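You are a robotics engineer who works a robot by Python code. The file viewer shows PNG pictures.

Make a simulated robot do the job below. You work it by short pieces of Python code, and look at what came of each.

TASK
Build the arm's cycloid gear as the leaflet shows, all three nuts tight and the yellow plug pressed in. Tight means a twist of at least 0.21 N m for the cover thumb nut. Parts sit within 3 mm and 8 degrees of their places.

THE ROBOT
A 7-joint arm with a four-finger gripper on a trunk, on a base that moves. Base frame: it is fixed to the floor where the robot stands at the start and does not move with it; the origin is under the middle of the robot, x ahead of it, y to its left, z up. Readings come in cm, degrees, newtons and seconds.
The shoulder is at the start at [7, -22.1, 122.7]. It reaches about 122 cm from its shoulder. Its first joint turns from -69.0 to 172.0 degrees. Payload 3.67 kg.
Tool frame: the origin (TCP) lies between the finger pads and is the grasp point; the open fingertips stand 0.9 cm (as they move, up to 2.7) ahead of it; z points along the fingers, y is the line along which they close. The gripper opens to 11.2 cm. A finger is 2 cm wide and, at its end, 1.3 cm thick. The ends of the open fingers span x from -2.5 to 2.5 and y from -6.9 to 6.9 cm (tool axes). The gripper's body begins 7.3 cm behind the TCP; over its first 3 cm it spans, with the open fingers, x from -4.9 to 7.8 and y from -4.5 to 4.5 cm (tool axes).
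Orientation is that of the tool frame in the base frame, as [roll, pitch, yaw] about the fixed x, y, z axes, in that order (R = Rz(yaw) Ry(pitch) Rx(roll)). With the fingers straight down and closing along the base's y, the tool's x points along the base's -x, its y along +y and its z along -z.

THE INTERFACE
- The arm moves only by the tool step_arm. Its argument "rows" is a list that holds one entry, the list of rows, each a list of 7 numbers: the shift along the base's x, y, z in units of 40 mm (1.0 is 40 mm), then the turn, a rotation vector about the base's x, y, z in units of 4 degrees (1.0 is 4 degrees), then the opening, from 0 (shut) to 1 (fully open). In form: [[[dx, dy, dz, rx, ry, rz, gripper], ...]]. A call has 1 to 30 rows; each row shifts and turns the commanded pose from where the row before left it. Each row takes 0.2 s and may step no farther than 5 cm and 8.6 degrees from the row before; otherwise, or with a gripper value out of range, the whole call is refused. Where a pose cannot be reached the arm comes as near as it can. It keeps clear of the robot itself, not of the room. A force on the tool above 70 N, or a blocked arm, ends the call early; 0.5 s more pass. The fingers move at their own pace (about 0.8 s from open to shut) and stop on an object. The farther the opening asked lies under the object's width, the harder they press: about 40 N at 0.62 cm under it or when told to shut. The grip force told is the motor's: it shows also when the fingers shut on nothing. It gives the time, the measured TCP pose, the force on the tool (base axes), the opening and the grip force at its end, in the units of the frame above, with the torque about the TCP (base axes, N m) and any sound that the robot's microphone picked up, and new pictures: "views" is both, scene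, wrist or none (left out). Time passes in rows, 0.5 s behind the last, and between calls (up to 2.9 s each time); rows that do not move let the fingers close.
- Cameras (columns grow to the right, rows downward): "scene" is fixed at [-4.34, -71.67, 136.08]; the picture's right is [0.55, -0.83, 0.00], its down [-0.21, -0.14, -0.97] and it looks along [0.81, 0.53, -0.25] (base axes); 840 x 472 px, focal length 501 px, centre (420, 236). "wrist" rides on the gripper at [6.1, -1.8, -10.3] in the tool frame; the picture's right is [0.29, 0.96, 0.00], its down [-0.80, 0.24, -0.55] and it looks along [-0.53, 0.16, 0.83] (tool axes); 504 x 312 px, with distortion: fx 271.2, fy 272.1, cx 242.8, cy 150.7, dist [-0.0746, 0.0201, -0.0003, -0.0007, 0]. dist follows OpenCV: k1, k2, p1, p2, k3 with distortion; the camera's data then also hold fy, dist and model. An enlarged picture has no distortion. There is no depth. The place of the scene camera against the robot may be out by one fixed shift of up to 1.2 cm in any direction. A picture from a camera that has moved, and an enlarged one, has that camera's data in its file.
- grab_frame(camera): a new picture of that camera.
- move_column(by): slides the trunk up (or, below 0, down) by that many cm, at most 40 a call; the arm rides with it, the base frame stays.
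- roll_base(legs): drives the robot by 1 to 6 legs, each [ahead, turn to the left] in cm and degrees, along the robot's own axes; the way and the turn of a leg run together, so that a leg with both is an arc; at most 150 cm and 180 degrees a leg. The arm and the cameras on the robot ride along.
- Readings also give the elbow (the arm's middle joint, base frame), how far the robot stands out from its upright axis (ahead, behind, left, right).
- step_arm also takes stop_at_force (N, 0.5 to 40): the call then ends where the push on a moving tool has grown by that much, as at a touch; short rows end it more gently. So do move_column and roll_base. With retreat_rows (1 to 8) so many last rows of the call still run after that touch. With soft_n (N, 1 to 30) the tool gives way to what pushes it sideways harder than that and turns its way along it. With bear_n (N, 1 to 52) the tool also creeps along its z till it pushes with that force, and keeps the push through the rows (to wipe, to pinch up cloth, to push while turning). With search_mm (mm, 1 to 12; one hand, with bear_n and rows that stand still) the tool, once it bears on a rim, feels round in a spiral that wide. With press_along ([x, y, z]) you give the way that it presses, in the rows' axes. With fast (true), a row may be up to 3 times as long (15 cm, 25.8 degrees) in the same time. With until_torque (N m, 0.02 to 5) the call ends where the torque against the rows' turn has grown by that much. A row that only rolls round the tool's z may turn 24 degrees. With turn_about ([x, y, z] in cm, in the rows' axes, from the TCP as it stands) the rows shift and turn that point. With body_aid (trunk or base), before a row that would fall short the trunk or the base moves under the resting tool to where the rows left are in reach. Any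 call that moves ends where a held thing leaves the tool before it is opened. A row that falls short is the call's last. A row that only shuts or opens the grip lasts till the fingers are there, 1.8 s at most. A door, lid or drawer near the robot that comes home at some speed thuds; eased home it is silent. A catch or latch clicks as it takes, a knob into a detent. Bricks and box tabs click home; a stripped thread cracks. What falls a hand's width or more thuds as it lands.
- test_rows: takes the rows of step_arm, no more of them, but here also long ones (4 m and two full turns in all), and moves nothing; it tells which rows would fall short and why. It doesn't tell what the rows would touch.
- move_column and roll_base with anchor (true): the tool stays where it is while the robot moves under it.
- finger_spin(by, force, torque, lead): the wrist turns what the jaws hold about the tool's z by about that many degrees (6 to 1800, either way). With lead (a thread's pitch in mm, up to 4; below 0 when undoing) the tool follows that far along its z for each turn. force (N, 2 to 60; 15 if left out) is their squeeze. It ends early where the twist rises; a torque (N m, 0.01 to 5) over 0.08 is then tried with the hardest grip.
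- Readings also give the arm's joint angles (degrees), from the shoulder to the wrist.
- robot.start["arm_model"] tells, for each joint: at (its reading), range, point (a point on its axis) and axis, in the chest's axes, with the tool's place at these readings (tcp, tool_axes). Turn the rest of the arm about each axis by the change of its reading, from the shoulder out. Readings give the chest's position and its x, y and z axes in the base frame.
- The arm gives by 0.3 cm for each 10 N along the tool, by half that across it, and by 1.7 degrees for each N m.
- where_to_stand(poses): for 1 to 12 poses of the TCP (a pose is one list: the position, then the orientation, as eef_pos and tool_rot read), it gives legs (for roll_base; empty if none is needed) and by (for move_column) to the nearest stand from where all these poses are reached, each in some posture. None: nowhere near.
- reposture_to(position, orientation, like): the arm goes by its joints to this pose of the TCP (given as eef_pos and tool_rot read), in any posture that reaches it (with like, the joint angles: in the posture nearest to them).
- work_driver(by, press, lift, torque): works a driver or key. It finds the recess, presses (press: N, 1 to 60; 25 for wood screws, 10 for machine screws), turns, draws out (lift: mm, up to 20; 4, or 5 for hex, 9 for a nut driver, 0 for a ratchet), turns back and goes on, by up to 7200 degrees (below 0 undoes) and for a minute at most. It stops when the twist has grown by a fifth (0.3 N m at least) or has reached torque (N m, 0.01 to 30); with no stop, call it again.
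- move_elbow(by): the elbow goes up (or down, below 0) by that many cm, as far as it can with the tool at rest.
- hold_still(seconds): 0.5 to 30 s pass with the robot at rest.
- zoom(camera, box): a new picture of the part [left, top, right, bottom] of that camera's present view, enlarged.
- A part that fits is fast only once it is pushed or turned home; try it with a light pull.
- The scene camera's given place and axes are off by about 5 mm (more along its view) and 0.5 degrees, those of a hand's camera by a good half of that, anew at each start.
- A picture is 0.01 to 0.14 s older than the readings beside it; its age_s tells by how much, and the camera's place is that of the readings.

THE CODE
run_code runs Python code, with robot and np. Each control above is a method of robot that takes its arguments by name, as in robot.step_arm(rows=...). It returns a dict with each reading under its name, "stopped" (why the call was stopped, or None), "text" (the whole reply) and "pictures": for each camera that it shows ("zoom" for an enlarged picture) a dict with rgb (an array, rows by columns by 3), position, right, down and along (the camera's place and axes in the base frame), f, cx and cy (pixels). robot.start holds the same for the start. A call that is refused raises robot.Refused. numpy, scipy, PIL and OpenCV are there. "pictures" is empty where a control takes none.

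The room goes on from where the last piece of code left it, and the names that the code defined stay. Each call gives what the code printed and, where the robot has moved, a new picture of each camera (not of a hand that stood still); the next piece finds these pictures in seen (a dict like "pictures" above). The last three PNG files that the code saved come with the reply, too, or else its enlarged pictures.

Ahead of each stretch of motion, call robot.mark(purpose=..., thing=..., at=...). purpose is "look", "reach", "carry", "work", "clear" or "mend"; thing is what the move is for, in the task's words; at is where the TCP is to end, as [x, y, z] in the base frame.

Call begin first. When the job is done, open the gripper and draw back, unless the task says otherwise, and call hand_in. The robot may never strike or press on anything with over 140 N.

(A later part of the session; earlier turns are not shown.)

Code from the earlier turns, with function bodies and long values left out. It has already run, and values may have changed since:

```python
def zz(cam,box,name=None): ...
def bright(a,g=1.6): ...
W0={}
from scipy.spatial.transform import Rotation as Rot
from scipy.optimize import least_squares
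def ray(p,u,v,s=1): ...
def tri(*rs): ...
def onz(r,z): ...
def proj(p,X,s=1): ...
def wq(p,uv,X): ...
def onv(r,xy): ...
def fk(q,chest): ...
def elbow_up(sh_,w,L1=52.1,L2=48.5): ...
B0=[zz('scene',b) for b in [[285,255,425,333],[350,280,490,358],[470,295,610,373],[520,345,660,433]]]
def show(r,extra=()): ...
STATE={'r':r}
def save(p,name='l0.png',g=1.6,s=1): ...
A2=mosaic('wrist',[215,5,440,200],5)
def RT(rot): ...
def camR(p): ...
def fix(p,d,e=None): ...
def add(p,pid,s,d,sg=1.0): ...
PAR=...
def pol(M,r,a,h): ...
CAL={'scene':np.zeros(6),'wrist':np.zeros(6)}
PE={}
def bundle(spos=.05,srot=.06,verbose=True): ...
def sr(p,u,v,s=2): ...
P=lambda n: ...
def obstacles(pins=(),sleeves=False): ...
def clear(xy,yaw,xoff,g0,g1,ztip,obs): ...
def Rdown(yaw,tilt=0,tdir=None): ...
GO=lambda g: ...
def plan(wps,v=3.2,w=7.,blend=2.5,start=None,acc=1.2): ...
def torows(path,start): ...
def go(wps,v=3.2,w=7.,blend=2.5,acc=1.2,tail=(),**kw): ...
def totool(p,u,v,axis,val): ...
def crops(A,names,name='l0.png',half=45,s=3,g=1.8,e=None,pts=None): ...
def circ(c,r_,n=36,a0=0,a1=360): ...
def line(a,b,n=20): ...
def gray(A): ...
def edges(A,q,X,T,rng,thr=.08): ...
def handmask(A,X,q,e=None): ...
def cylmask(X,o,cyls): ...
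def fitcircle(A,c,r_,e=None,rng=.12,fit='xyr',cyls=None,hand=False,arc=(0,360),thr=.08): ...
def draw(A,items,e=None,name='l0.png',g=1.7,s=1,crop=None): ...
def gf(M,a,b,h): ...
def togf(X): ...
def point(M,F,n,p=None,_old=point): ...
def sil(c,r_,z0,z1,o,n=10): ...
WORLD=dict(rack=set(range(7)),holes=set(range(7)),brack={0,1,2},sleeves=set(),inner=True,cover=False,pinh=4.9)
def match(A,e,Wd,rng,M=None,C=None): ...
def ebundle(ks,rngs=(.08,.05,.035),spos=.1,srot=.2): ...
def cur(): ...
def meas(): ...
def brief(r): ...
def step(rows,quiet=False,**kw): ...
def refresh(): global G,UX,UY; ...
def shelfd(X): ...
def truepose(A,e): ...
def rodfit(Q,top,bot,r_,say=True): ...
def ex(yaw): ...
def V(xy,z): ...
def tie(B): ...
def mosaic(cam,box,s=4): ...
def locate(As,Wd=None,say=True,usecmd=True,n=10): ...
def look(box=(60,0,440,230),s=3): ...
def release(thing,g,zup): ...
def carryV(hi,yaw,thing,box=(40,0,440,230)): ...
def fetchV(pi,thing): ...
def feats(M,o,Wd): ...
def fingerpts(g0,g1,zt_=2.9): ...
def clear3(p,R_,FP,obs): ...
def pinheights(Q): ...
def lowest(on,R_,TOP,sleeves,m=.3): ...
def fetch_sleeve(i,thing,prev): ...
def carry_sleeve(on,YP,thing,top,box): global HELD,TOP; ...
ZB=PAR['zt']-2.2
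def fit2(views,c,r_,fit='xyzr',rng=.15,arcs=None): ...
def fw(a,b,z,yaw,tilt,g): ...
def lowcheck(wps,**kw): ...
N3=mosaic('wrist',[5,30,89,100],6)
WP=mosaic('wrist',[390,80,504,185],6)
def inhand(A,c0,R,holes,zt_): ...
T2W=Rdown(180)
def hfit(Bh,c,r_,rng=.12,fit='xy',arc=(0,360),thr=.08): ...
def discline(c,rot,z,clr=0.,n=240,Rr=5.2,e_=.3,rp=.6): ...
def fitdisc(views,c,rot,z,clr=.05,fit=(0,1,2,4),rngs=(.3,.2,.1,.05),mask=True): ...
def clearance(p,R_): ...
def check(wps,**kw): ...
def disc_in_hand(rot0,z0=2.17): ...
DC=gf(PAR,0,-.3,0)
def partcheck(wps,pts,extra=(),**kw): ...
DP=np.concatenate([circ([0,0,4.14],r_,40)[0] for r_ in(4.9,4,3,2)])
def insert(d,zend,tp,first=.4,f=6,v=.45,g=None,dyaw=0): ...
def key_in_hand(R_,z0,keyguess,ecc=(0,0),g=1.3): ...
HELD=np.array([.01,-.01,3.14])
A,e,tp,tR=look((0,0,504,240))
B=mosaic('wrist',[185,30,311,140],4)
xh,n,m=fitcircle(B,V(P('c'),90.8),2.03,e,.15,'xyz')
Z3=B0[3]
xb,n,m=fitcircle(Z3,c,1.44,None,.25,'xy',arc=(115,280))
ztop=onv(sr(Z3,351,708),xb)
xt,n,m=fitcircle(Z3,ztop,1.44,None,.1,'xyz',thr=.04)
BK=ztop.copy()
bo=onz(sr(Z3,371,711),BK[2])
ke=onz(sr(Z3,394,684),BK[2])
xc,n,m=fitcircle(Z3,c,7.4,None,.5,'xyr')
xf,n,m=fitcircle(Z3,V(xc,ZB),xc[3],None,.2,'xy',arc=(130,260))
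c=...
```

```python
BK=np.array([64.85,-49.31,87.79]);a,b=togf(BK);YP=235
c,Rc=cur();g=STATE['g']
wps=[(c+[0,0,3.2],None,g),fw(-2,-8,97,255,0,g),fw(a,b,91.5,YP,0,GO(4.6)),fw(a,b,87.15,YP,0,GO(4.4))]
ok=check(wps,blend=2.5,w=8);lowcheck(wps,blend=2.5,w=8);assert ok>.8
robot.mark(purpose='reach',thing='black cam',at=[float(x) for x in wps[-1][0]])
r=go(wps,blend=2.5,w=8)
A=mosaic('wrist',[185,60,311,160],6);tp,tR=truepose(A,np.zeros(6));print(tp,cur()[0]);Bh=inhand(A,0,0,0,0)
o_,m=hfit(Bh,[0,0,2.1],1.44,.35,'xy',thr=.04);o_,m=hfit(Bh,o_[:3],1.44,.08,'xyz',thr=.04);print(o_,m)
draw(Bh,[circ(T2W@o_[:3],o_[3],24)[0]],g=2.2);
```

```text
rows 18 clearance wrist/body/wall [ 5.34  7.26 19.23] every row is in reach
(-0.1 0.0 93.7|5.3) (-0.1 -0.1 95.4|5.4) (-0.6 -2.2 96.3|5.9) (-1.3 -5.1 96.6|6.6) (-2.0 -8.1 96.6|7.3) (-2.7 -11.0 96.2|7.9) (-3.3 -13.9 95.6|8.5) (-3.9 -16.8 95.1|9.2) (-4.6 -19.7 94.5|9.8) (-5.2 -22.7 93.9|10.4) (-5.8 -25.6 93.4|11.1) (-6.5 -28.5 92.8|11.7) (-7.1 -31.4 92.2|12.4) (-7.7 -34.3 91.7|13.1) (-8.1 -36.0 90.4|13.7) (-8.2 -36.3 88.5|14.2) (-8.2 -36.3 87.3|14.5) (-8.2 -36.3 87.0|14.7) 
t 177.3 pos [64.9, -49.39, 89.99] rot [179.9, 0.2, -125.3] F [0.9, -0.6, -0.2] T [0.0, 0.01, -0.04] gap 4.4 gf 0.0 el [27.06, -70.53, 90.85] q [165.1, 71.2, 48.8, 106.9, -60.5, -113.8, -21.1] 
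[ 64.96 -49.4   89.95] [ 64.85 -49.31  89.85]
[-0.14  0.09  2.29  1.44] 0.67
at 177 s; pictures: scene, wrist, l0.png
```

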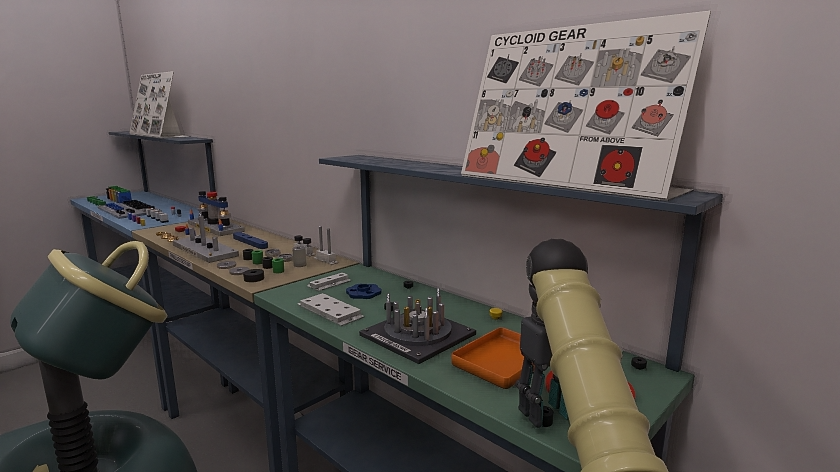

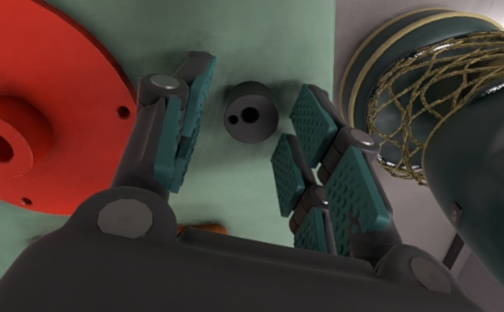

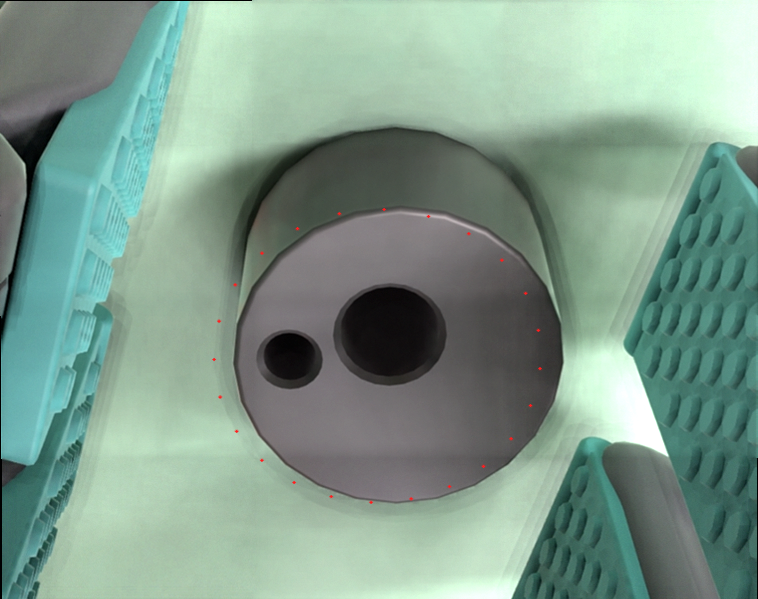

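```python
q=fix(Bh,CAL['raw']);c0_=T2W.T@onz(ray(q,399,355),-2.25);o_,m=hfit(Bh,c0_,1.44,.06,'xyz',thr=.04);print(o_,m)
c,Rc=cur();d=tR@np.array([o_[0],o_[1],o_[2]-2.12]);print(d)
r=go([(c+d,None,GO(3.6))],tail=[GO(2.0)])
def key_in_hand(R_,z0,keyguess,ecc=(0,0),g=1.3,rng=.04):
    A=mosaic('wrist',[200,68,292,158],6);Bh=inhand(A,0,0,0,0)
    o_,m=hfit(Bh,[0,0,z0+.02],R_,.1,'xy',thr=.04);o_,m=hfit(Bh,o_[:3],R_,.05,'xyz',thr=.04);z=o_[2]-.02
    k=np.array([np.cos(np.radians(keyguess)),np.sin(np.radians(keyguess)),0]);b0=np.array([o_[0]+ecc[0],o_[1]+ecc[1],z]);res=[]
    for dz,r1,r2 in((0,.49,.29),(.06,.43,.23)):
        b_,m2=hfit(Bh,b0+[0,0,dz],r1,rng,'xy',thr=.02);s_,m3=hfit(Bh,b_[:3]+.9*k,r2,.05,'xy',thr=.02);res+=[b_,s_]
        print('outer',o_,m,'bore',b_,m2,'key',s_,m3,'dist %.3f angle %.1f'%(np.linalg.norm(s_[:2]-b_[:2]),np.degrees(np.arctan2(*(s_-b_)[1::-1]))))
    draw(Bh,[circ(T2W@k_[:3],k_[3],16)[0] for k_ in[o_]+res],g=g,s=1.2);return Bh,o_
a_=T2W.T@onz(ray(q,390,334),-2.25);b_=T2W.T@onz(ray(q,289,359),-2.25);kg=np.degrees(np.arctan2(*(b_-a_)[1::-1]));print(kg,a_-c0_)
Bh,o_=key_in_hand(1.44,2.1,kg,(a_-c0_)[:2],g=2.2)
```

```text
[-0.02  0.25  2.18  1.44] 0.42
[-0.19  0.16 -0.06]
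t 178.4 pos [64.86, -48.97, 89.85] rot [-179.8, -0.3, -125.3] F [0.9, -0.7, 1.9] T [-0.01, -0.02, -0.04] gap 2.73 gf 39.2 el [27.6, -70.85, 90.71] q [164.1, 71.4, 50.1, 107.4, -60.9, -114.3, -20.4] 
-122.1447106345398 [ 0.17 -0.14  0.  ]
outer [-0.06 -0.    2.11  1.44] 0.36 bore [ 0.13 -0.17  2.09  0.49] 1.18 key [-0.36 -0.91  2.09  0.29] 0.2 dist 0.888 angle -124.0
outer [-0.06 -0.    2.11  1.44] 0.36 bore [ 0.08 -0.14  2.15  0.43] 1.02 key [-0.37 -0.9   2.15  0.23] 0.35 dist 0.889 angle -120.3
at 178 s; pictures: scene, wrist, l0.png
```

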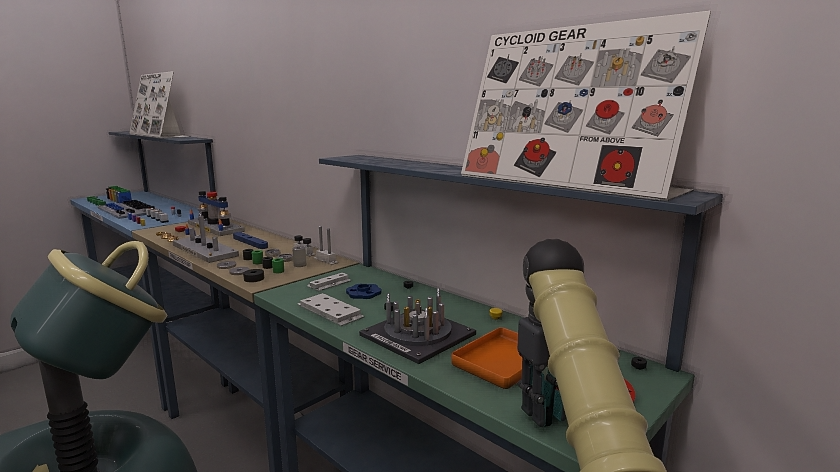

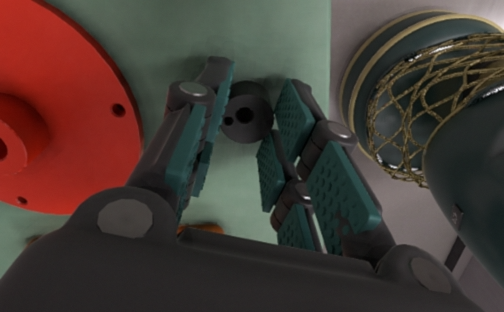

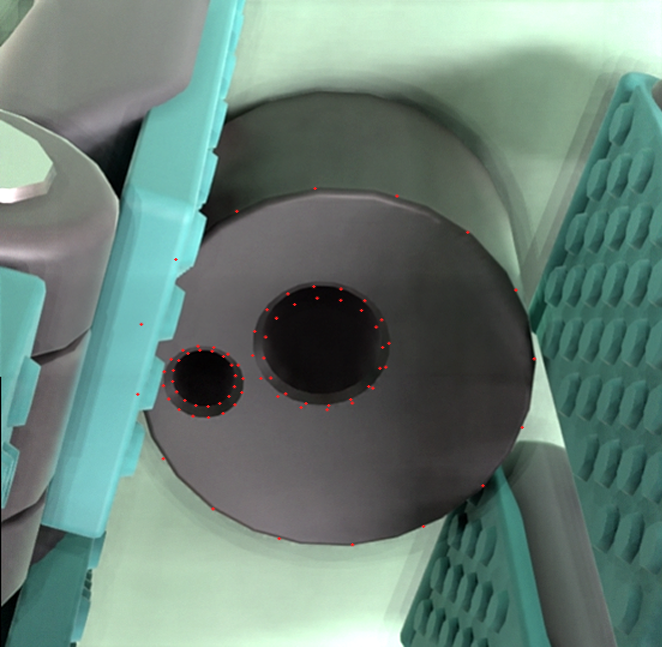

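```python
angs=[]
for dz,r1,r2 in((0,.49,.29),(.06,.43,.23)):
    b_,m2=hfit(Bh,[.18,-.18,2.09+dz],r1,.03,'xy',thr=.02);s_,m3=hfit(Bh,[-.36,-.91,2.09+dz],r2,.03,'xy',thr=.02);angs.append(np.degrees(np.arctan2(*(s_-b_)[1::-1])))
    print(b_,m2,s_,m3,np.linalg.norm(s_[:2]-b_[:2]),angs[-1])
KEY=float(np.mean(angs));assert abs(KEY+126.7)<2.5
HELD=np.array([b_[0],b_[1],4.09]);YQ=360+PAR['th']+KEY;Rp=Rdown(YQ);t=P('c')+[0,0,.45]-Rp@HELD;g=STATE['g'];c=cur()[0]
wps=[(c+[0,0,5.5],None,g),fw(-2.5,-11,97.6,YQ+2,0,g),(V(t,100.3),Rp,g),(t,Rp,g)]
ok=check(wps,blend=2,w=8);lowcheck(wps,blend=2,w=8);assert ok>.8
robot.mark(purpose='carry',thing='black cam',at=[float(t[0]),float(t[1]),96.0])
r=go(wps,blend=2,w=8)
WORLD['extra']=[(DC,4.9,88,89),(P('c'),2.1,88,90.9),(P('c'),1.8,93.9,96)]
A,e,tp,tR=look((0,0,504,240))
Q=mosaic('scene',[390,280,446,325],6);save(Q,'l1.png',1.8,1.)
Bh,o_=key_in_hand(1.44,2.1,KEY,(.24,-.18),g=2,rng=.03)
bt=tp+tR@HELD;d=P('c')-bt;print('shaft top minus bore',d,'key',np.degrees(np.arctan2(*(tR@[np.cos(np.radians(KEY)),np.sin(np.radians(KEY)),0])[1::-1])))
rodfit(Q,tp+tR@[o_[0],0,3.1],tp+tR@[o_[0],0,4.1],1.44);
```

```text
[ 0.17 -0.18  2.09  0.49] 0.27 [-0.36 -0.91  2.09  0.29] 0.2 0.905181738040704 -126.20777846339888
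[ 0.17 -0.17  2.15  0.43] 0.33 [-0.36 -0.9   2.15  0.23] 0.35 0.9050606740224629 -126.30940364189433
rows 18 clearance wrist/body/wall [ 5.29  4.9  17.43] every row is in reach
(-8.4 -36.1 87.6|14.7) (-8.4 -36.1 89.4|14.1) (-8.3 -35.7 92.0|13.6) (-7.7 -33.2 93.0|13.0) (-7.0 -30.3 93.6|12.3) (-6.3 -27.4 94.1|11.6) (-5.6 -24.4 94.7|10.9) (-5.0 -21.5 95.3|10.0) (-4.3 -18.6 95.9|9.1) (-3.6 -15.7 96.5|8.1) (-2.9 -12.8 97.1|7.2) (-2.2 -9.8 97.4|6.5) (-1.6 -6.8 97.4|5.9) (-0.9 -3.8 97.4|5.4) (-0.3 -1.1 97.4|4.9) (-0.0 0.2 96.7|5.2) (-0.0 0.2 95.5|5.3) (-0.0 0.2 95.1|5.3) 
t 182.5 pos [79.6, -14.96, 98.01] rot [180.0, -0.2, -136.7] F [-0.5, -0.7, -0.1] T [0.0, 0.0, 0.0] gap 2.73 gf 39.3 el [43.8, -45.81, 112.74] q [151.8, 30.4, 54.2, 88.8, -40.4, -96.1, 0.3] 
locate [ 79.54 -15.06  98.19] [-179.96   -0.14 -136.4 ] minus cmd [ 0.07 -0.17  0.14] score 100/140 med 0.3 sd [0.04 0.03 0.02]
outer [-0.06 -0.    2.12  1.44] 0.34 bore [ 0.17 -0.18  2.1   0.49] 0.16 key [-0.37 -0.91  2.1   0.29] 0.23 dist 0.906 angle -126.3
outer [-0.06 -0.    2.12  1.44] 0.34 bore [ 0.17 -0.18  2.16  0.43] 0.15 key [-0.37 -0.9   2.16  0.23] 0.31 dist 0.903 angle -126.4
shaft top minus bore [-0.06  0.18 -0.59] key -10.14391106861791
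lat [ 0.56 -0.83  0.  ] offsets [[ 0.22   nan  0.22  0.14  0.03]
 [ 0.03 -0.1    nan   nan  0.01]]
at 182 s; pictures: scene, wrist, l1.png, l0.png
```

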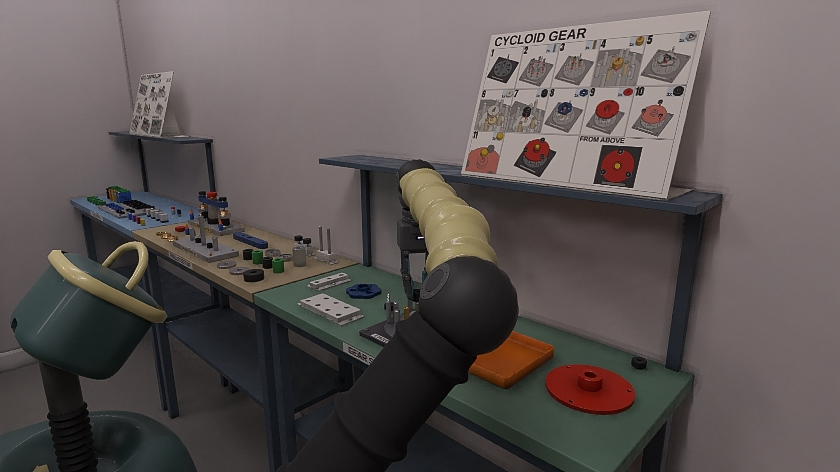

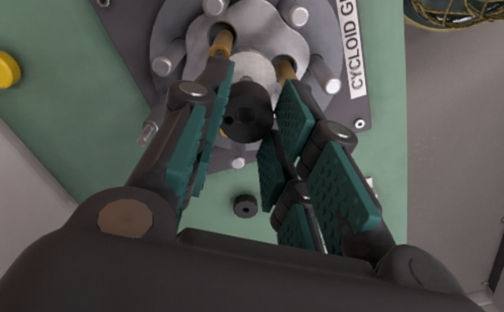

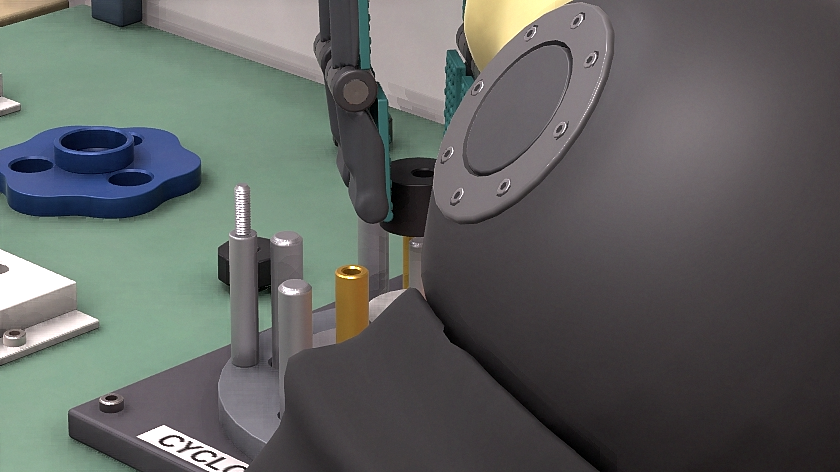

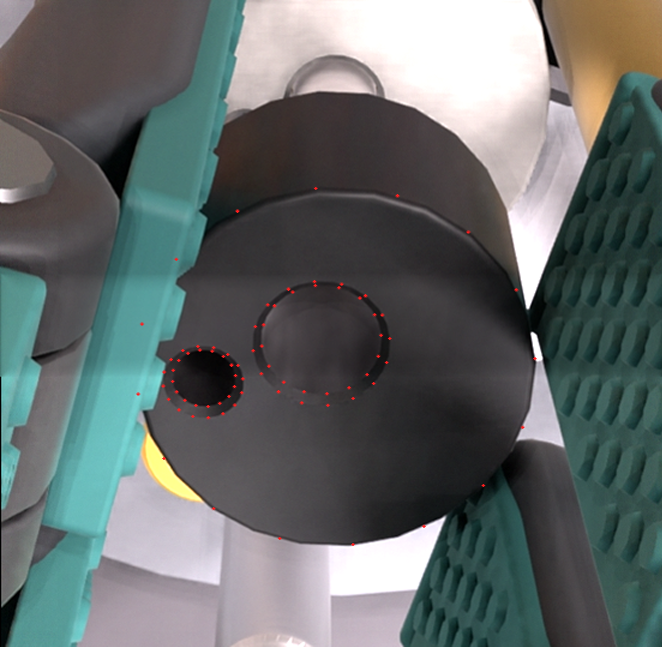

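```python
r=insert(np.array([-.05,.17]),96.0,tp,first=.2,f=7,v=.35,dyaw=-.3)
A,e,tp,tR=look((0,0,504,240));print(P('c')-(tp+tR@HELD))
B=mosaic('wrist',[205,60,289,150],6);save(B,'l0.png',2)
```

```text
t 184.2 pos [79.65, -14.68, 96.01] rot [180.0, -0.5, -136.9] F [-1.9, -0.3, 0.4] T [-0.05, 0.0, 0.0] gap 2.73 gf 38.3 el [44.05, -45.97, 112.72] q [151.5, 30.7, 53.3, 91.1, -40.7, -93.9, 1.4] 
locate [ 79.54 -14.83  96.02] [-179.97   -0.27 -136.9 ] minus cmd [ 0.12 -0.11  0.16] score 97/138 med 0.34 sd [0.04 0.03 0.01]
[-0.05 -0.04  1.57]
at 184 s; pictures: scene, wrist, l0.png
```

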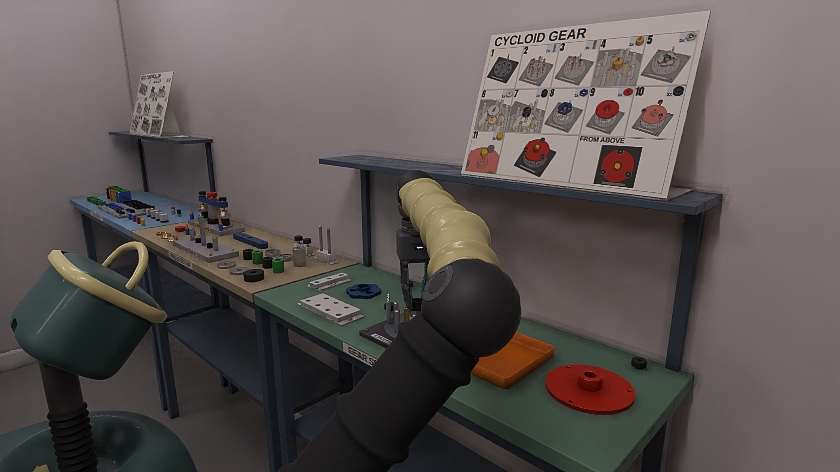

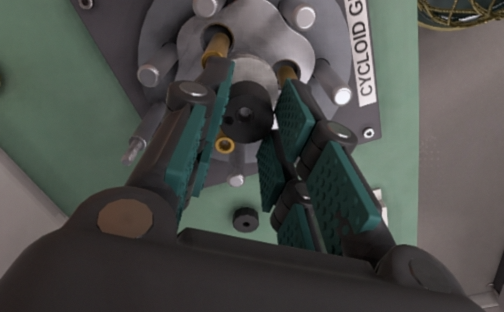

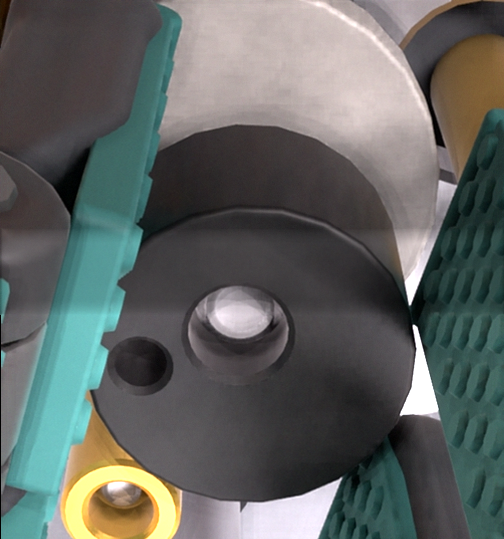

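```python
r=release('black cam',3.5,99)
DC2=gf(PAR,0,.3,0);WORLD['extra']=[(DC,4.9,88,89),(P('c'),2.1,88,90.9),(DC2,1.5,88,92.8)]
A,e,tp,tR=look((0,0,504,240))
B=mosaic('wrist',[200,55,292,150],6)
xh,n,m=fitcircle(B,V(DC2,92.77),1.44,e,.1,'xyz',thr=.04);print('black',xh,n,m,xh[2]+.02-PAR['zt'],DC2)
draw(B,[circ(xh[:3],1.44,24)[0]],e,g=2)
vs=[(A2,PE[1]),(W0[1],PE[0]),(B0[0],None)];qb=fix(A2,CAL['wrist'],PE[1])
hub,m=fit2(vs,onz(ray(qb,278,847),87.72),1.79,'xyz',rng=.15);print('hub',hub,m)
hz=[]
for uv in[(200,786),(362,793)]:
    x,n,m=fitcircle(A2,onz(ray(qb,*uv),ZB+1.0),1.05,PE[1],.08,'xy',thr=.03);hz.append(np.degrees(np.arctan2(*(x-hub)[1::-1])));print(x,m,np.linalg.norm(x[:2]-hub[:2]),hz[-1])
BDx,m,n=fitdisc(vs,hub,hz[0]+15,86.76,.08,fit=(0,1,2),rngs=(.15,.1,.05));print(BDx,m,n)
draw(A2,[discline(BDx[:2],*BDx[2:])[0][::3],circ(hub[:3],hub[3],24)[0]],PE[1],s=1.6,g=2,crop=(100,660,460,960),name='l1.png');
```

```text
locate [ 79.48 -14.76  95.94] [-179.98   -0.19 -136.92] minus cmd [ 0.06 -0.05  0.09] score 82/119 med 0.35 sd [0.03 0.03 0.02]
black [ 79.54 -14.86  92.74   1.44] 72 0.51 4.764513032773792 [ 79.52 -14.83  87.99]
hub [92.67 11.38 87.75  1.79] 0.3
[91.91  8.68 86.79  1.05] 0.15 2.8022197999903753 -105.62732818205342
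[90.75 13.4  86.79  1.05] 0.23 2.7826952273381345 133.49788545035915
[ 92.67  11.38 -91.17  86.76   0.08] 0.21 709
at 185 s; pictures: scene, wrist, l0.png, l1.png
```

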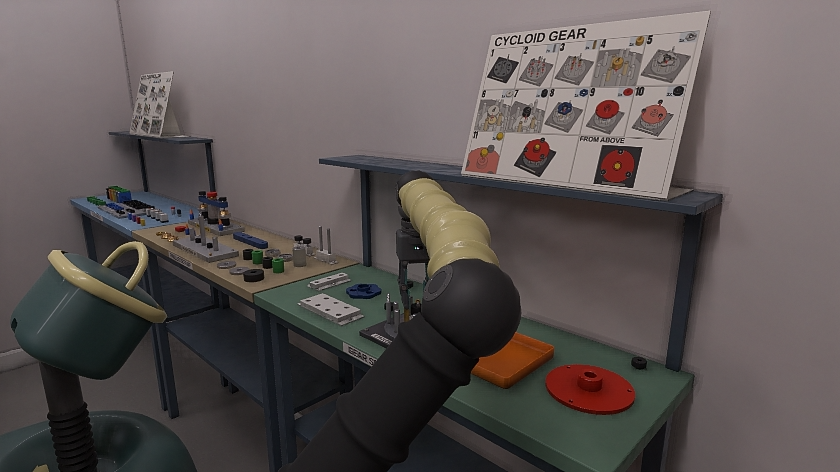

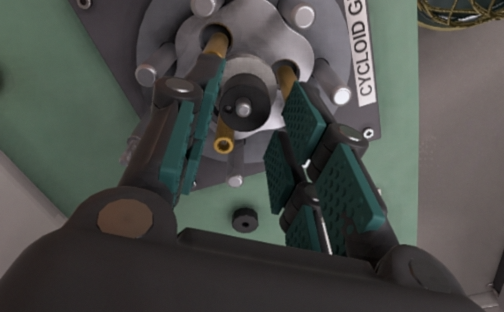

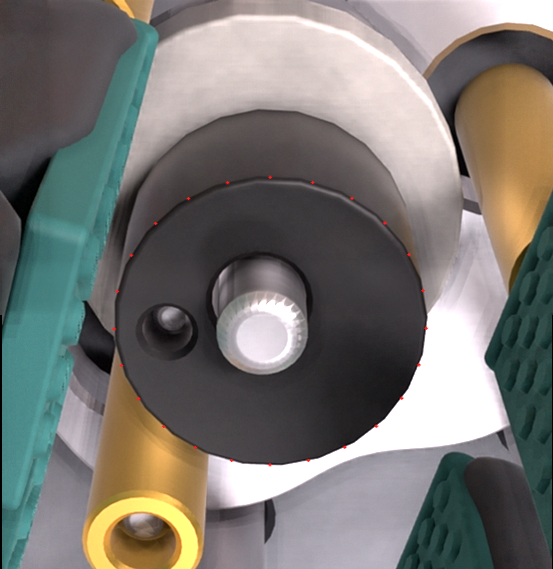

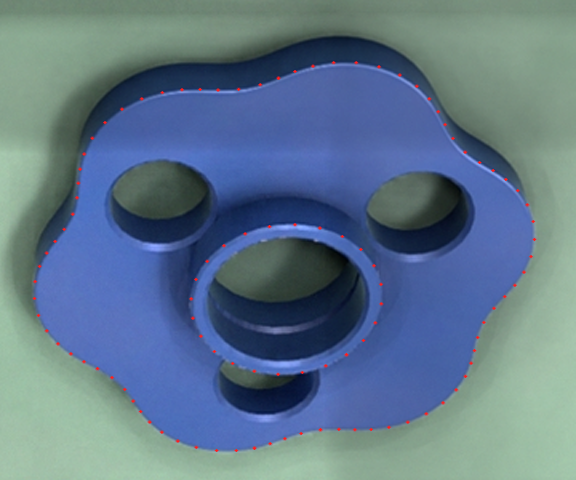

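```python
BD=V(BDx,87.77);a,b=togf(BD);print(a,b);YP=215
c,Rc=cur();g=STATE['g']
wps=[(c+[0,0,3.2],None,g),fw(1,9,97.3,220,5,GO(4)),fw(a-1.2,b-1.5,91.2,YP,13,GO(5)),fw(a,b,88.4,YP,3,GO(5.)),fw(a-.05,b,87.12,YP,0,GO(4.8))]
ok=check(wps,blend=1.5,w=8);lowcheck(wps,blend=1.5,w=8);assert ok>.8
robot.mark(purpose='reach',thing='blue cycloid disc',at=[float(x) for x in wps[-1][0]])
r=go(wps,blend=1.5,w=8)
A=mosaic('wrist',[185,60,311,160],6);Bh=inhand(A,0,0,0,0);tp,tR=truepose(A,np.zeros(6));print(tp,cur()[0])
o_,m=hfit(Bh,[0,0,2.15],1.79,.15,'xy',thr=.04);o_,m=hfit(Bh,o_[:3],1.79,.06,'xyz',thr=.04);print(o_,m)
draw(Bh,[circ(T2W@o_[:3],o_[3],24)[0]],g=1.8);
```

```text
8.161360864380768 28.47099953592638
rows 15 clearance wrist/body/wall [1.85 4.95 9.17] every row is in reach
(-0.1 0.4 93.7|5.4) (-0.1 0.5 95.4|5.4) (0.2 2.8 96.3|5.4) (0.6 5.8 96.5|5.1) (1.0 8.9 96.6|5.0) (1.9 11.7 95.7|5.1) (2.8 14.6 94.7|5.5) (3.8 17.4 93.6|5.2) (4.7 20.2 92.5|4.9) (5.7 23.0 91.5|4.6) (6.6 25.8 90.4|4.5) (7.4 27.6 89.2|3.0) (8.0 28.3 88.1|1.8) (8.1 28.5 87.3|2.2) (8.1 28.5 86.9|2.5) 
t 188.2 pos [92.73, 11.34, 89.89] rot [-179.9, -0.2, -145.2] F [0.2, 0.7, 0.4] T [0.01, 0.0, -0.01] gap 4.83 gf 0.0 el [57.75, -21.22, 108.65] q [135.7, 2.4, 56.3, 62.6, -36.7, -90.6, 11.1] 
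[92.75 11.31 89.94] [92.62 11.39 89.82]
[-0.07 -0.07  2.13  1.79] 0.64
at 188 s; pictures: scene, wrist, l0.png
```

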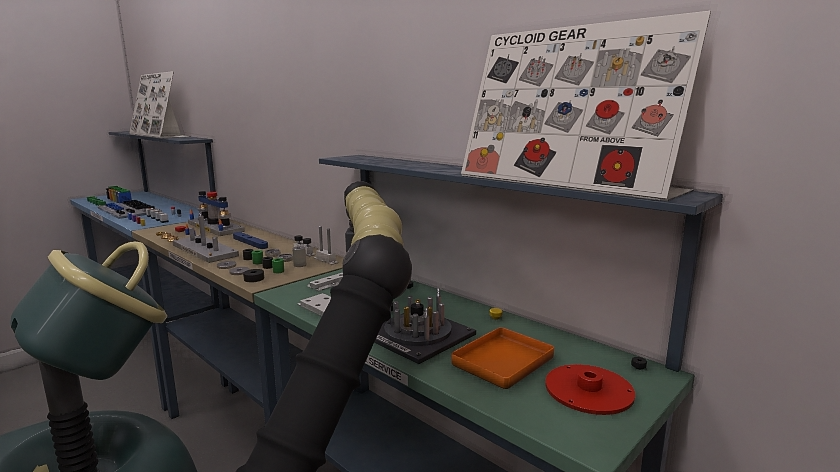

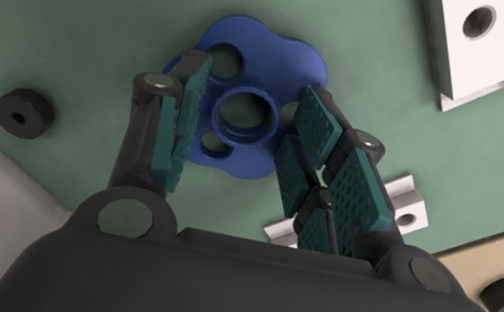

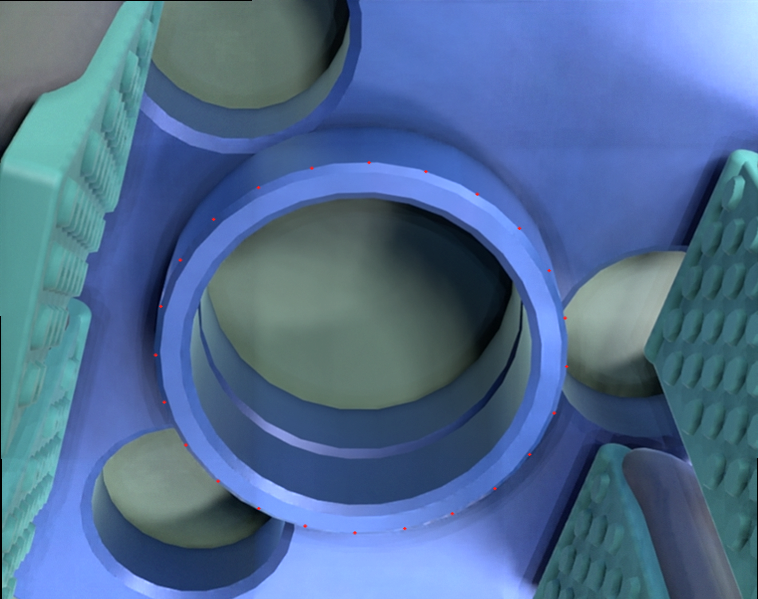

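```python
N2=mosaic('wrist',[0,75,84,150],6)
r=step([[0,0,0,0,0,0,GO(2.6)]])
def disc_in_hand(rot0,z0=2.17,hoff=-45,g=1.4):
    A=mosaic('wrist',[150,5,360,190],4);Bh=inhand(A,0,0,0,0);Bh['gap']=A['gap'];Bh['rot']=np.array([180,0,180.])
    xh,n,m=fitcircle(Bh,[0,0,-z0-.04],1.79,None,.07,'xyz',thr=.04);print('hub',T2W.T@xh[:3],n,m)
    zt_=xh[2]-.96;q=fix(Bh,CAL['raw']);x=np.r_[xh[:2],rot0,zt_,.08]
    for rg in(.12,.07,.04):
        X,T=discline(x[:2],*x[2:]);m_,n_,ok=edges(Bh,q,X,T,rg,.05);Bh['cam']='wrist';ok&=~handmask(Bh,X,q);Bh['cam']='raw'
        s=least_squares(lambda y:((proj(q,discline(x[:2],y[0],*x[3:])[0])-m_)*n_).sum(1)[ok],[x[2]],loss='cauchy');x[2]=s.x[0]
    print('valley',x[2],np.median(np.abs(s.fun)),len(s.fun))
    hs=[V(xh,zt_+.03)+2.8*ex(x[2]+hoff+120*k) for k in range(3)]
    draw(Bh,[discline(x[:2],*x[2:])[0][::3],circ(xh[:3],1.79,24)[0]]+[circ(h_,1.05,16)[0] for h_ in hs],None,g=g,s=.9)
    return T2W.T@xh[:3],x[2]-180
hubt,VAL=disc_in_hand(28.85-YP+180,2.12,-15,1.8);print(VAL+YP);assert abs(VAL+YP-28.85)<2
HELD=np.array([hubt[0],hubt[1],hubt[2]+1.96]);YQ=PAR['th']+60-VAL;Rp=Rdown(YQ);g=STATE['g'];t=V(DC2,93.55)-Rp@HELD;print(YQ,t)
wps=[fw(a,b,88.2,YP,1.5,g),fw(a-2,b-2,92,YP+2,10,g),fw(2,13,98.2,YQ-4,4,g),(V(t,100.3),Rp,g),(t,Rp,g)]
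ok=check(wps,blend=1.5,w=6,v=2.8);partcheck(wps,DP,[(gf(PAR,5.1,14.7,0)[:2],1.4,87.6,'nut')],blend=1.5,w=6,v=2.8);assert ok>.8
robot.mark(purpose='carry',thing='blue cycloid disc',at=[float(t[0]),float(t[1]),96.1])
r=go(wps,blend=1.5,w=6,v=2.8)
WORLD['extra']=[(DC2,4.9,93.5,95.6),(DC,4.9,88,89),(P('c'),2.1,88,92.8)]
A,e,tp,tR=look((0,0,504,240))
hubt,VAL=disc_in_hand(VAL+180,2.12,-15,1.8)
print('centre error',DC2-(tp+tR@[hubt[0],hubt[1],HELD[2]]),'valley',Rot.from_matrix(tR).as_euler('xyz',degrees=True)[2]+VAL+360,'wanted',PAR['th']+60)
```

```text
t 189.3 pos [92.77, 11.33, 89.86] rot [-179.9, -0.2, -145.3] F [-0.5, 0.4, 0.1] T [0.13, 0.17, 0.0] gap 3.38 gf 39.2 el [57.75, -21.22, 108.65] q [135.7, 2.4, 56.3, 62.6, -36.7, -90.6, 11.1] 
   > mean force: [-0.13, -0.03, 0.23]
hub [-0.07 -0.    2.15] 68 0.52
valley -5.46199076840901 1.0394266882433567 98
29.53800923159099
234.97944304927597 [ 79.48 -14.89  97.66]
rows 16 clearance wrist/body/wall [1.64 3.7  9.32] every row is in reach
0.5/7.8nut 1.8/7.1nut 3.5/6.2nut 4.9/5.2nut 6.1/5.0nut 7.3/6.0nut 8.5/7.2nut 9.7/5.5h1 10.6/3.6sL 10.6/1.7sL 10.5/1.4sL 10.4/1.3sL 10.4/1.3sL 9.4/1.3sL 8.1/1.0h6 7.7/0.6h0
t 192.9 pos [79.63, -14.69, 97.57] rot [-179.9, 0.0, -125.1] F [-0.8, 0.5, -3.9] T [0.03, 0.01, -0.04] gap 3.38 gf 38.8 el [44.63, -46.48, 111.51] q [150.0, 31.5, 57.0, 89.3, -42.2, -96.6, -9.5] 
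locate [ 79.59 -14.88  97.73] [-179.77    0.09 -124.93] minus cmd [0.11 0.   0.07] score 70/101 med 0.29 sd [0.04 0.03 0.03]
hub [-0.08  0.    2.2 ] 68 0.38
valley -6.284847953194605 0.9818714478579266 99
centre error [-0.13 -0.01 -5.63] valley 48.78216272425334 wanted 49.51745228086695
at 193 s; pictures: scene, wrist, l0.png
```

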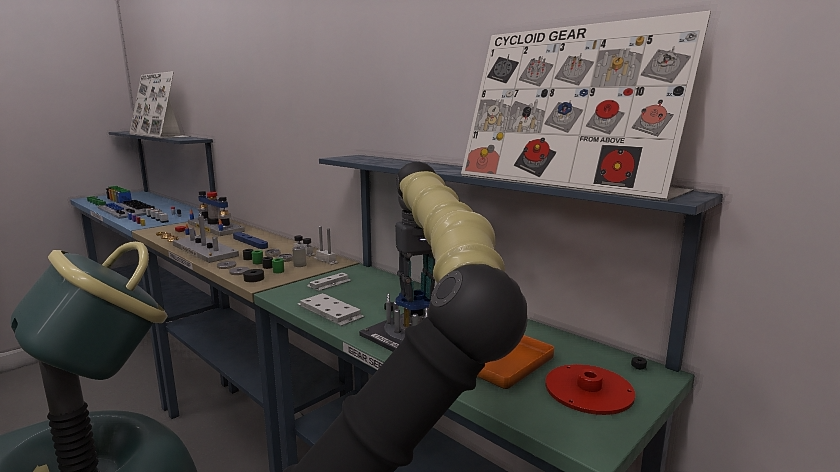

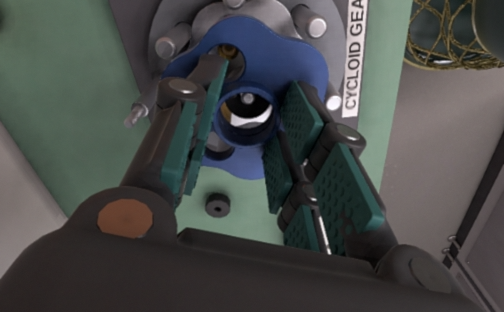

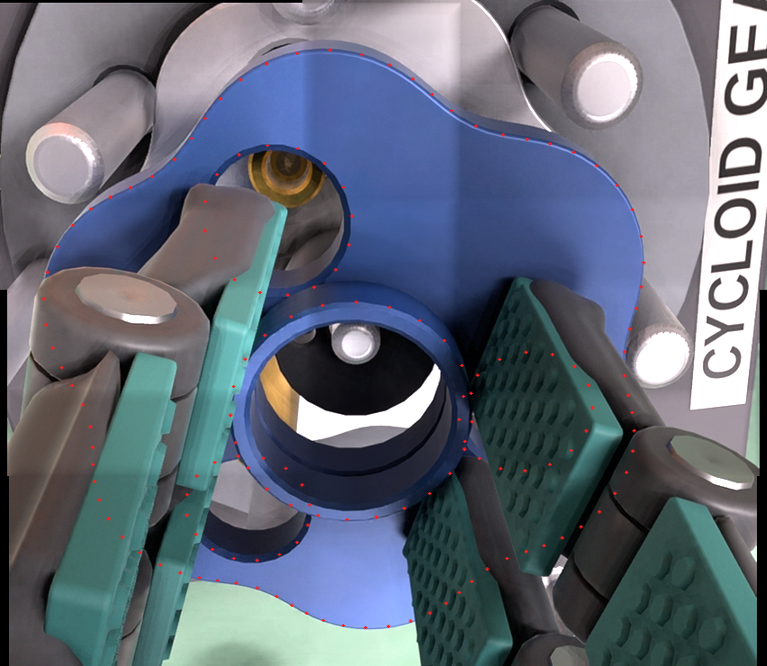

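```python
r=insert(np.array([-.12,-.01]),96.03,tp,first=.25,f=8,v=.3,dyaw=.6)
A,e,tp,tR=look((0,0,504,240));print('centre error',DC2-(tp+tR@HELD))
B=mosaic('wrist',[150,5,360,190],4);save(B,'l0.png',1.6,.9)
```

```text
t 194.7 pos [79.55, -14.8, 96.01] rot [-179.9, 0.0, -124.5] F [0.9, 0.7, -3.5] T [0.0, -0.02, 0.01] gap 3.38 gf 39.4 el [45.07, -47.56, 110.75] q [149.3, 32.4, 57.3, 91.3, -43.1, -95.4, -9.0] 
locate [ 79.46 -14.94  96.01] [-179.89   -0.01 -124.4 ] minus cmd [ 0.1  -0.04  0.05] score 68/102 med 0.27 sd [0.03 0.03 0.03]
centre error [ 0.02  0.05 -3.9 ]
at 195 s; pictures: scene, wrist, l0.png
```

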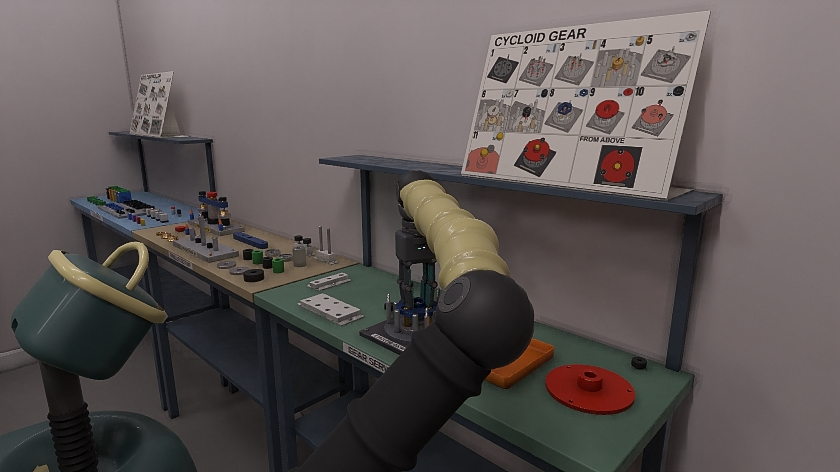

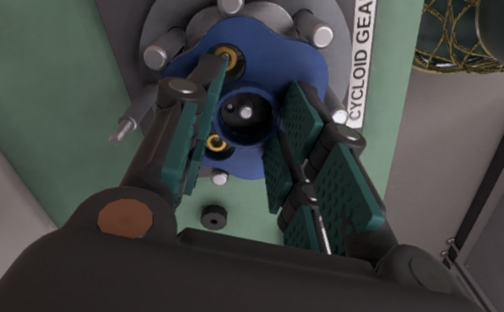

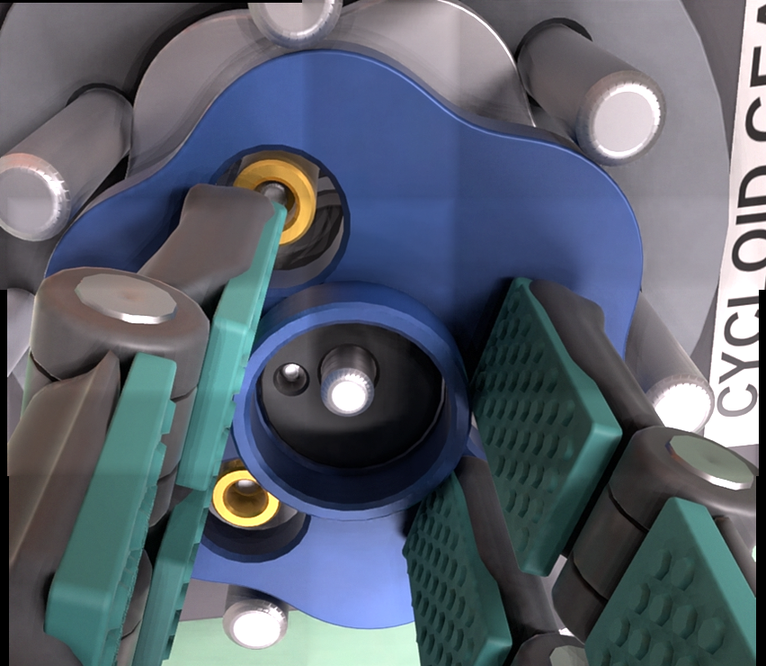

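```python
r=release('blue cycloid disc',4.4,99)
WORLD['extra']=[(DC2,4.9,90.8,91.8),(DC,4.9,88,89),(P('c'),2.1,88,92.8)]
A,e,tp,tR=look((0,0,504,240))
B=mosaic('wrist',[150,5,360,190],4)
xh,n,m=fitcircle(B,V(DC2,92.75),1.79,e,.1,'xyz',thr=.04);print('blue hub',xh,n,m,xh[2]+.04-PAR['zt'],DC2)
draw(B,[discline(DC2,49.5,91.77,.08)[0][::3],circ(V(DC2,92.75),1.79,24)[0]],e,g=1.6,s=.9,name='l1.png')
assert abs(xh[2]-92.75)<.15
CV=np.array([78.38,-52.75,88.77]);a,b=togf(CV);print(a,b);YP=229.5
c,Rc=cur();g=STATE['g']
wps=[(c+[0,0,3.2],None,g),fw(1,-10,97,233,3,GO(4.8)),fw(a-1.5,b+1,91.8,YP,8,GO(5.6)),fw(a,b,89,YP,2,GO(5.6)),fw(a,b,87.2,YP,0,GO(5.4))]
ok=check(wps,blend=1.5,w=8);lowcheck(wps,blend=1.5,w=8);assert ok>.8
robot.mark(purpose='reach',thing='red cover',at=[float(x) for x in wps[-1][0]])
r=go(wps,blend=1.5,w=8)
A=mosaic('wrist',[60,0,450,200],3);Bh=inhand(A,0,0,0,0);tp,tR=truepose(A,np.zeros(6));print(tp,cur()[0])
save(A,'l0.png',1.3)
```

```text
locate [ 79.44 -14.95  96.06] [-179.94   -0.   -124.41] minus cmd [ 0.08 -0.06  0.1 ] score 64/99 med 0.29 sd [0.02 0.03 0.03]
blue hub [ 79.5  -14.83  92.7    1.79] 68 0.54 4.750143484929239 [ 79.52 -14.83  87.99]
5.775653458974606 -37.190138434943606
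rows 18 clearance wrist/body/wall [ 2.58  5.15 11.79] every row is in reach
(-0.1 0.2 93.7|5.4) (-0.1 0.1 95.5|5.4) (0.1 -2.1 96.3|5.4) (0.5 -5.1 96.4|5.4) (0.8 -8.2 96.5|5.2) (1.1 -11.2 96.3|5.2) (1.5 -14.2 95.7|5.4) (1.9 -17.1 95.0|5.2) (2.3 -20.1 94.4|5.1) (2.6 -23.1 93.8|5.0) (3.0 -26.1 93.1|4.9) (3.4 -29.1 92.5|4.8) (3.8 -32.1 91.8|4.7) (4.1 -35.0 91.2|4.7) (5.0 -36.7 89.8|3.4) (5.7 -37.1 88.4|2.6) (5.8 -37.2 87.4|3.1) (5.8 -37.2 87.0|3.3) 
t 199.6 pos [78.48, -52.77, 89.95] rot [-179.7, -0.2, -130.5] F [0.7, 0.5, 0.3] T [-0.03, -0.02, 0.01] gap 5.41 gf 0.1 el [34.18, -65.77, 97.95] q [155.3, 59.2, 44.6, 88.7, -62.1, -105.1, -29.1] 
[ 78.64 -52.9   89.86] [ 78.38 -52.75  89.9 ]
at 200 s; pictures: scene, wrist, l1.png, l0.png
```

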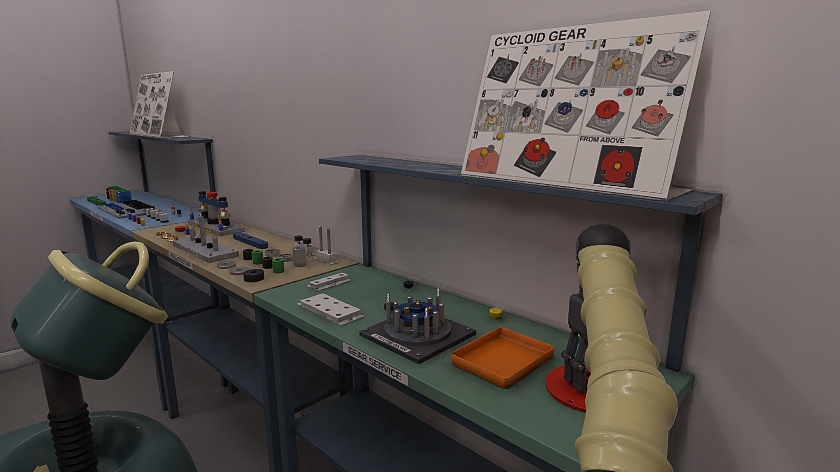

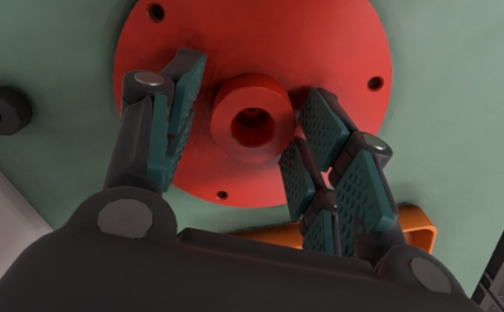

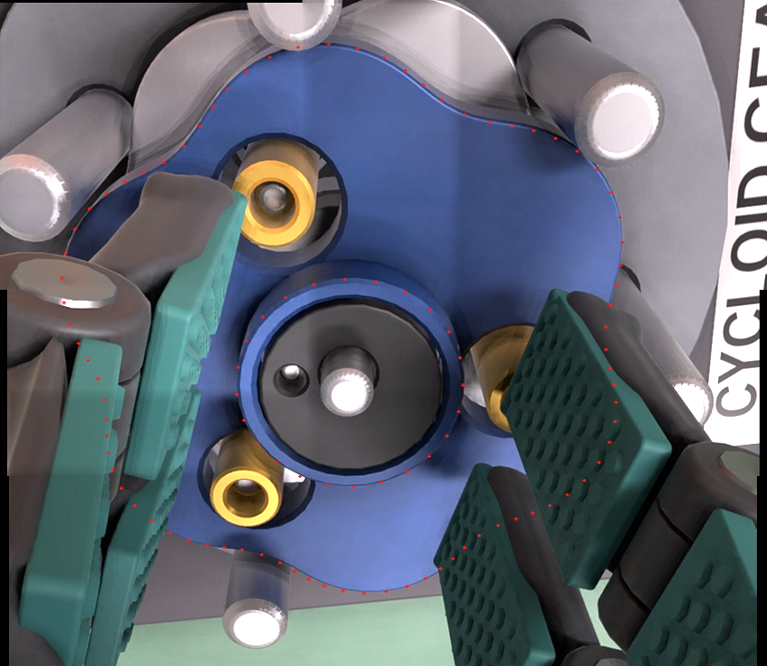

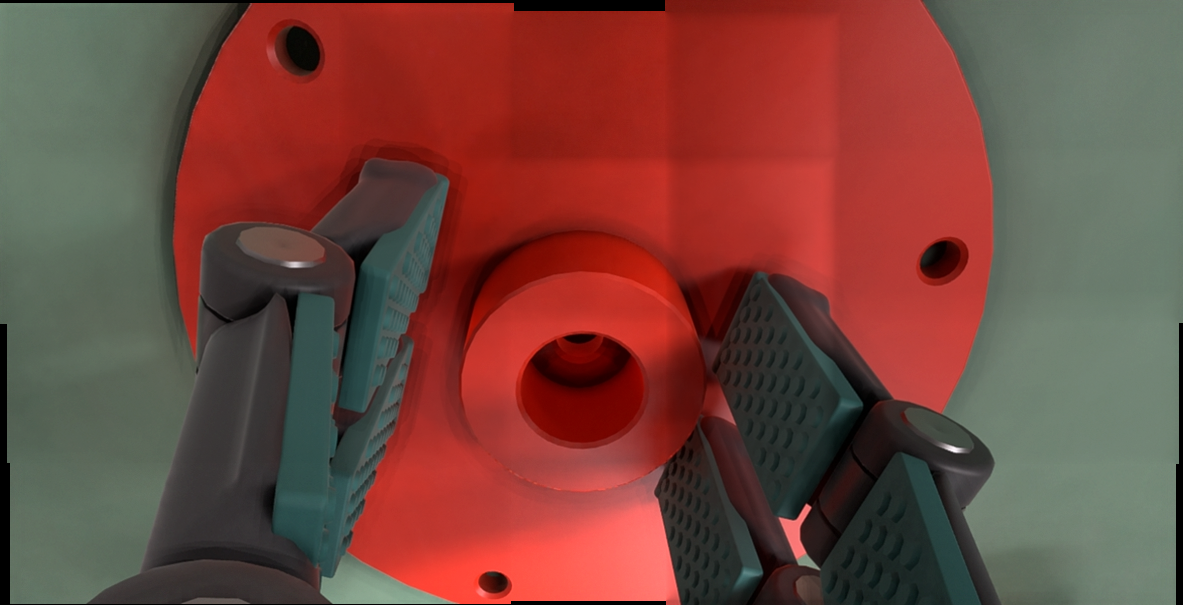

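```python
def cover_fit(Bh,x0,rngs=(.12,.06,.035)):
    """x: centre x,y (raw frame), top z, azimuth of a hole, rim radius, two tilts"""
    q=fix(Bh,CAL['raw']);x=np.array(x0,float)
    def model(x):
        F=[circ([0,0,0],x[4],120)]
        for k in range(3): c_=6.7*ex(x[3]+120*k);F+=[circ(c_,.45,24),circ(c_-[0,0,.1],.35,24)]
        Rm=Rot.from_rotvec(np.radians([x[5],x[6],0])).as_matrix()
        return np.concatenate([f[0] for f in F])@Rm.T+x[:3],np.concatenate([f[1] for f in F])@Rm.T
    for rg in rngs:
        X,T=model(x);m_,n_,ok=edges(Bh,q,X,T,rg,.04);Bh['cam']='wrist';Bh['rot']=np.array([180,0,180.]);ok&=~handmask(Bh,X,q);Bh['cam']='raw'
        s=least_squares(lambda y:np.r_[((proj(q,model(y)[0])-m_)*n_).sum(1)[ok],y[5:]*1.],x,loss='cauchy');x=s.x
    return x,model(x)[0],np.median(np.abs(s.fun)),len(s.fun)
q=fix(Bh,CAL['raw']);uvs=[(295,49),(943,261),(494,584)]
def init3(q,uvs):
    s=least_squares(lambda z:[np.linalg.norm(onz(ray(q,*uvs[i]),z[0])-onz(ray(q,*uvs[i-1]),z[0]))-6.7*3**.5 for i in range(3)],[-3.3]);hs=np.array([onz(ray(q,*uv),s.x[0]) for uv in uvs]);c=hs.mean(0)
    return np.r_[c,np.degrees(np.arctan2(*(hs[2]-c)[1::-1])),7.58,0,0]
x0=init3(q,uvs);print(x0)
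x,X,m,n=cover_fit(Bh,x0,(.06,.035));print(x,m,n)
hb,m=hfit(Bh,np.r_[(T2W.T@x[:3])[:2],-x[2]-2.2],1.9,.1,'zr',thr=.03);print('hub',hb,m);bo,m=hfit(Bh,hb[:3],1.02,.06,'xyr',thr=.03);print('bore',bo,m)
draw(Bh,[X[::2],circ(T2W@hb[:3],hb[3],24)[0],circ(T2W@bo[:3],bo[3],24)[0]],g=1.3,s=.9);
Q=mosaic('scene',[380,285,456,345],6);save(Q,'l1.png',1.8,1.2);print(pinheights(Q))
```

```text
[-0.13  0.29 -3.27 -0.11  7.58  0.    0.  ]
[-0.1   0.28 -3.28 -0.22  7.56  0.2   0.07] 0.21090632049462021 126
hub [0.1  0.28 1.3  1.96] 0.58
bore [0.03 0.34 1.3  1.1 ] 0.51
[5.03, 5.05, 5.02, 5.04, 5.04, 5.04, 5.04]
at 200 s; pictures: l0.png, l1.png
```

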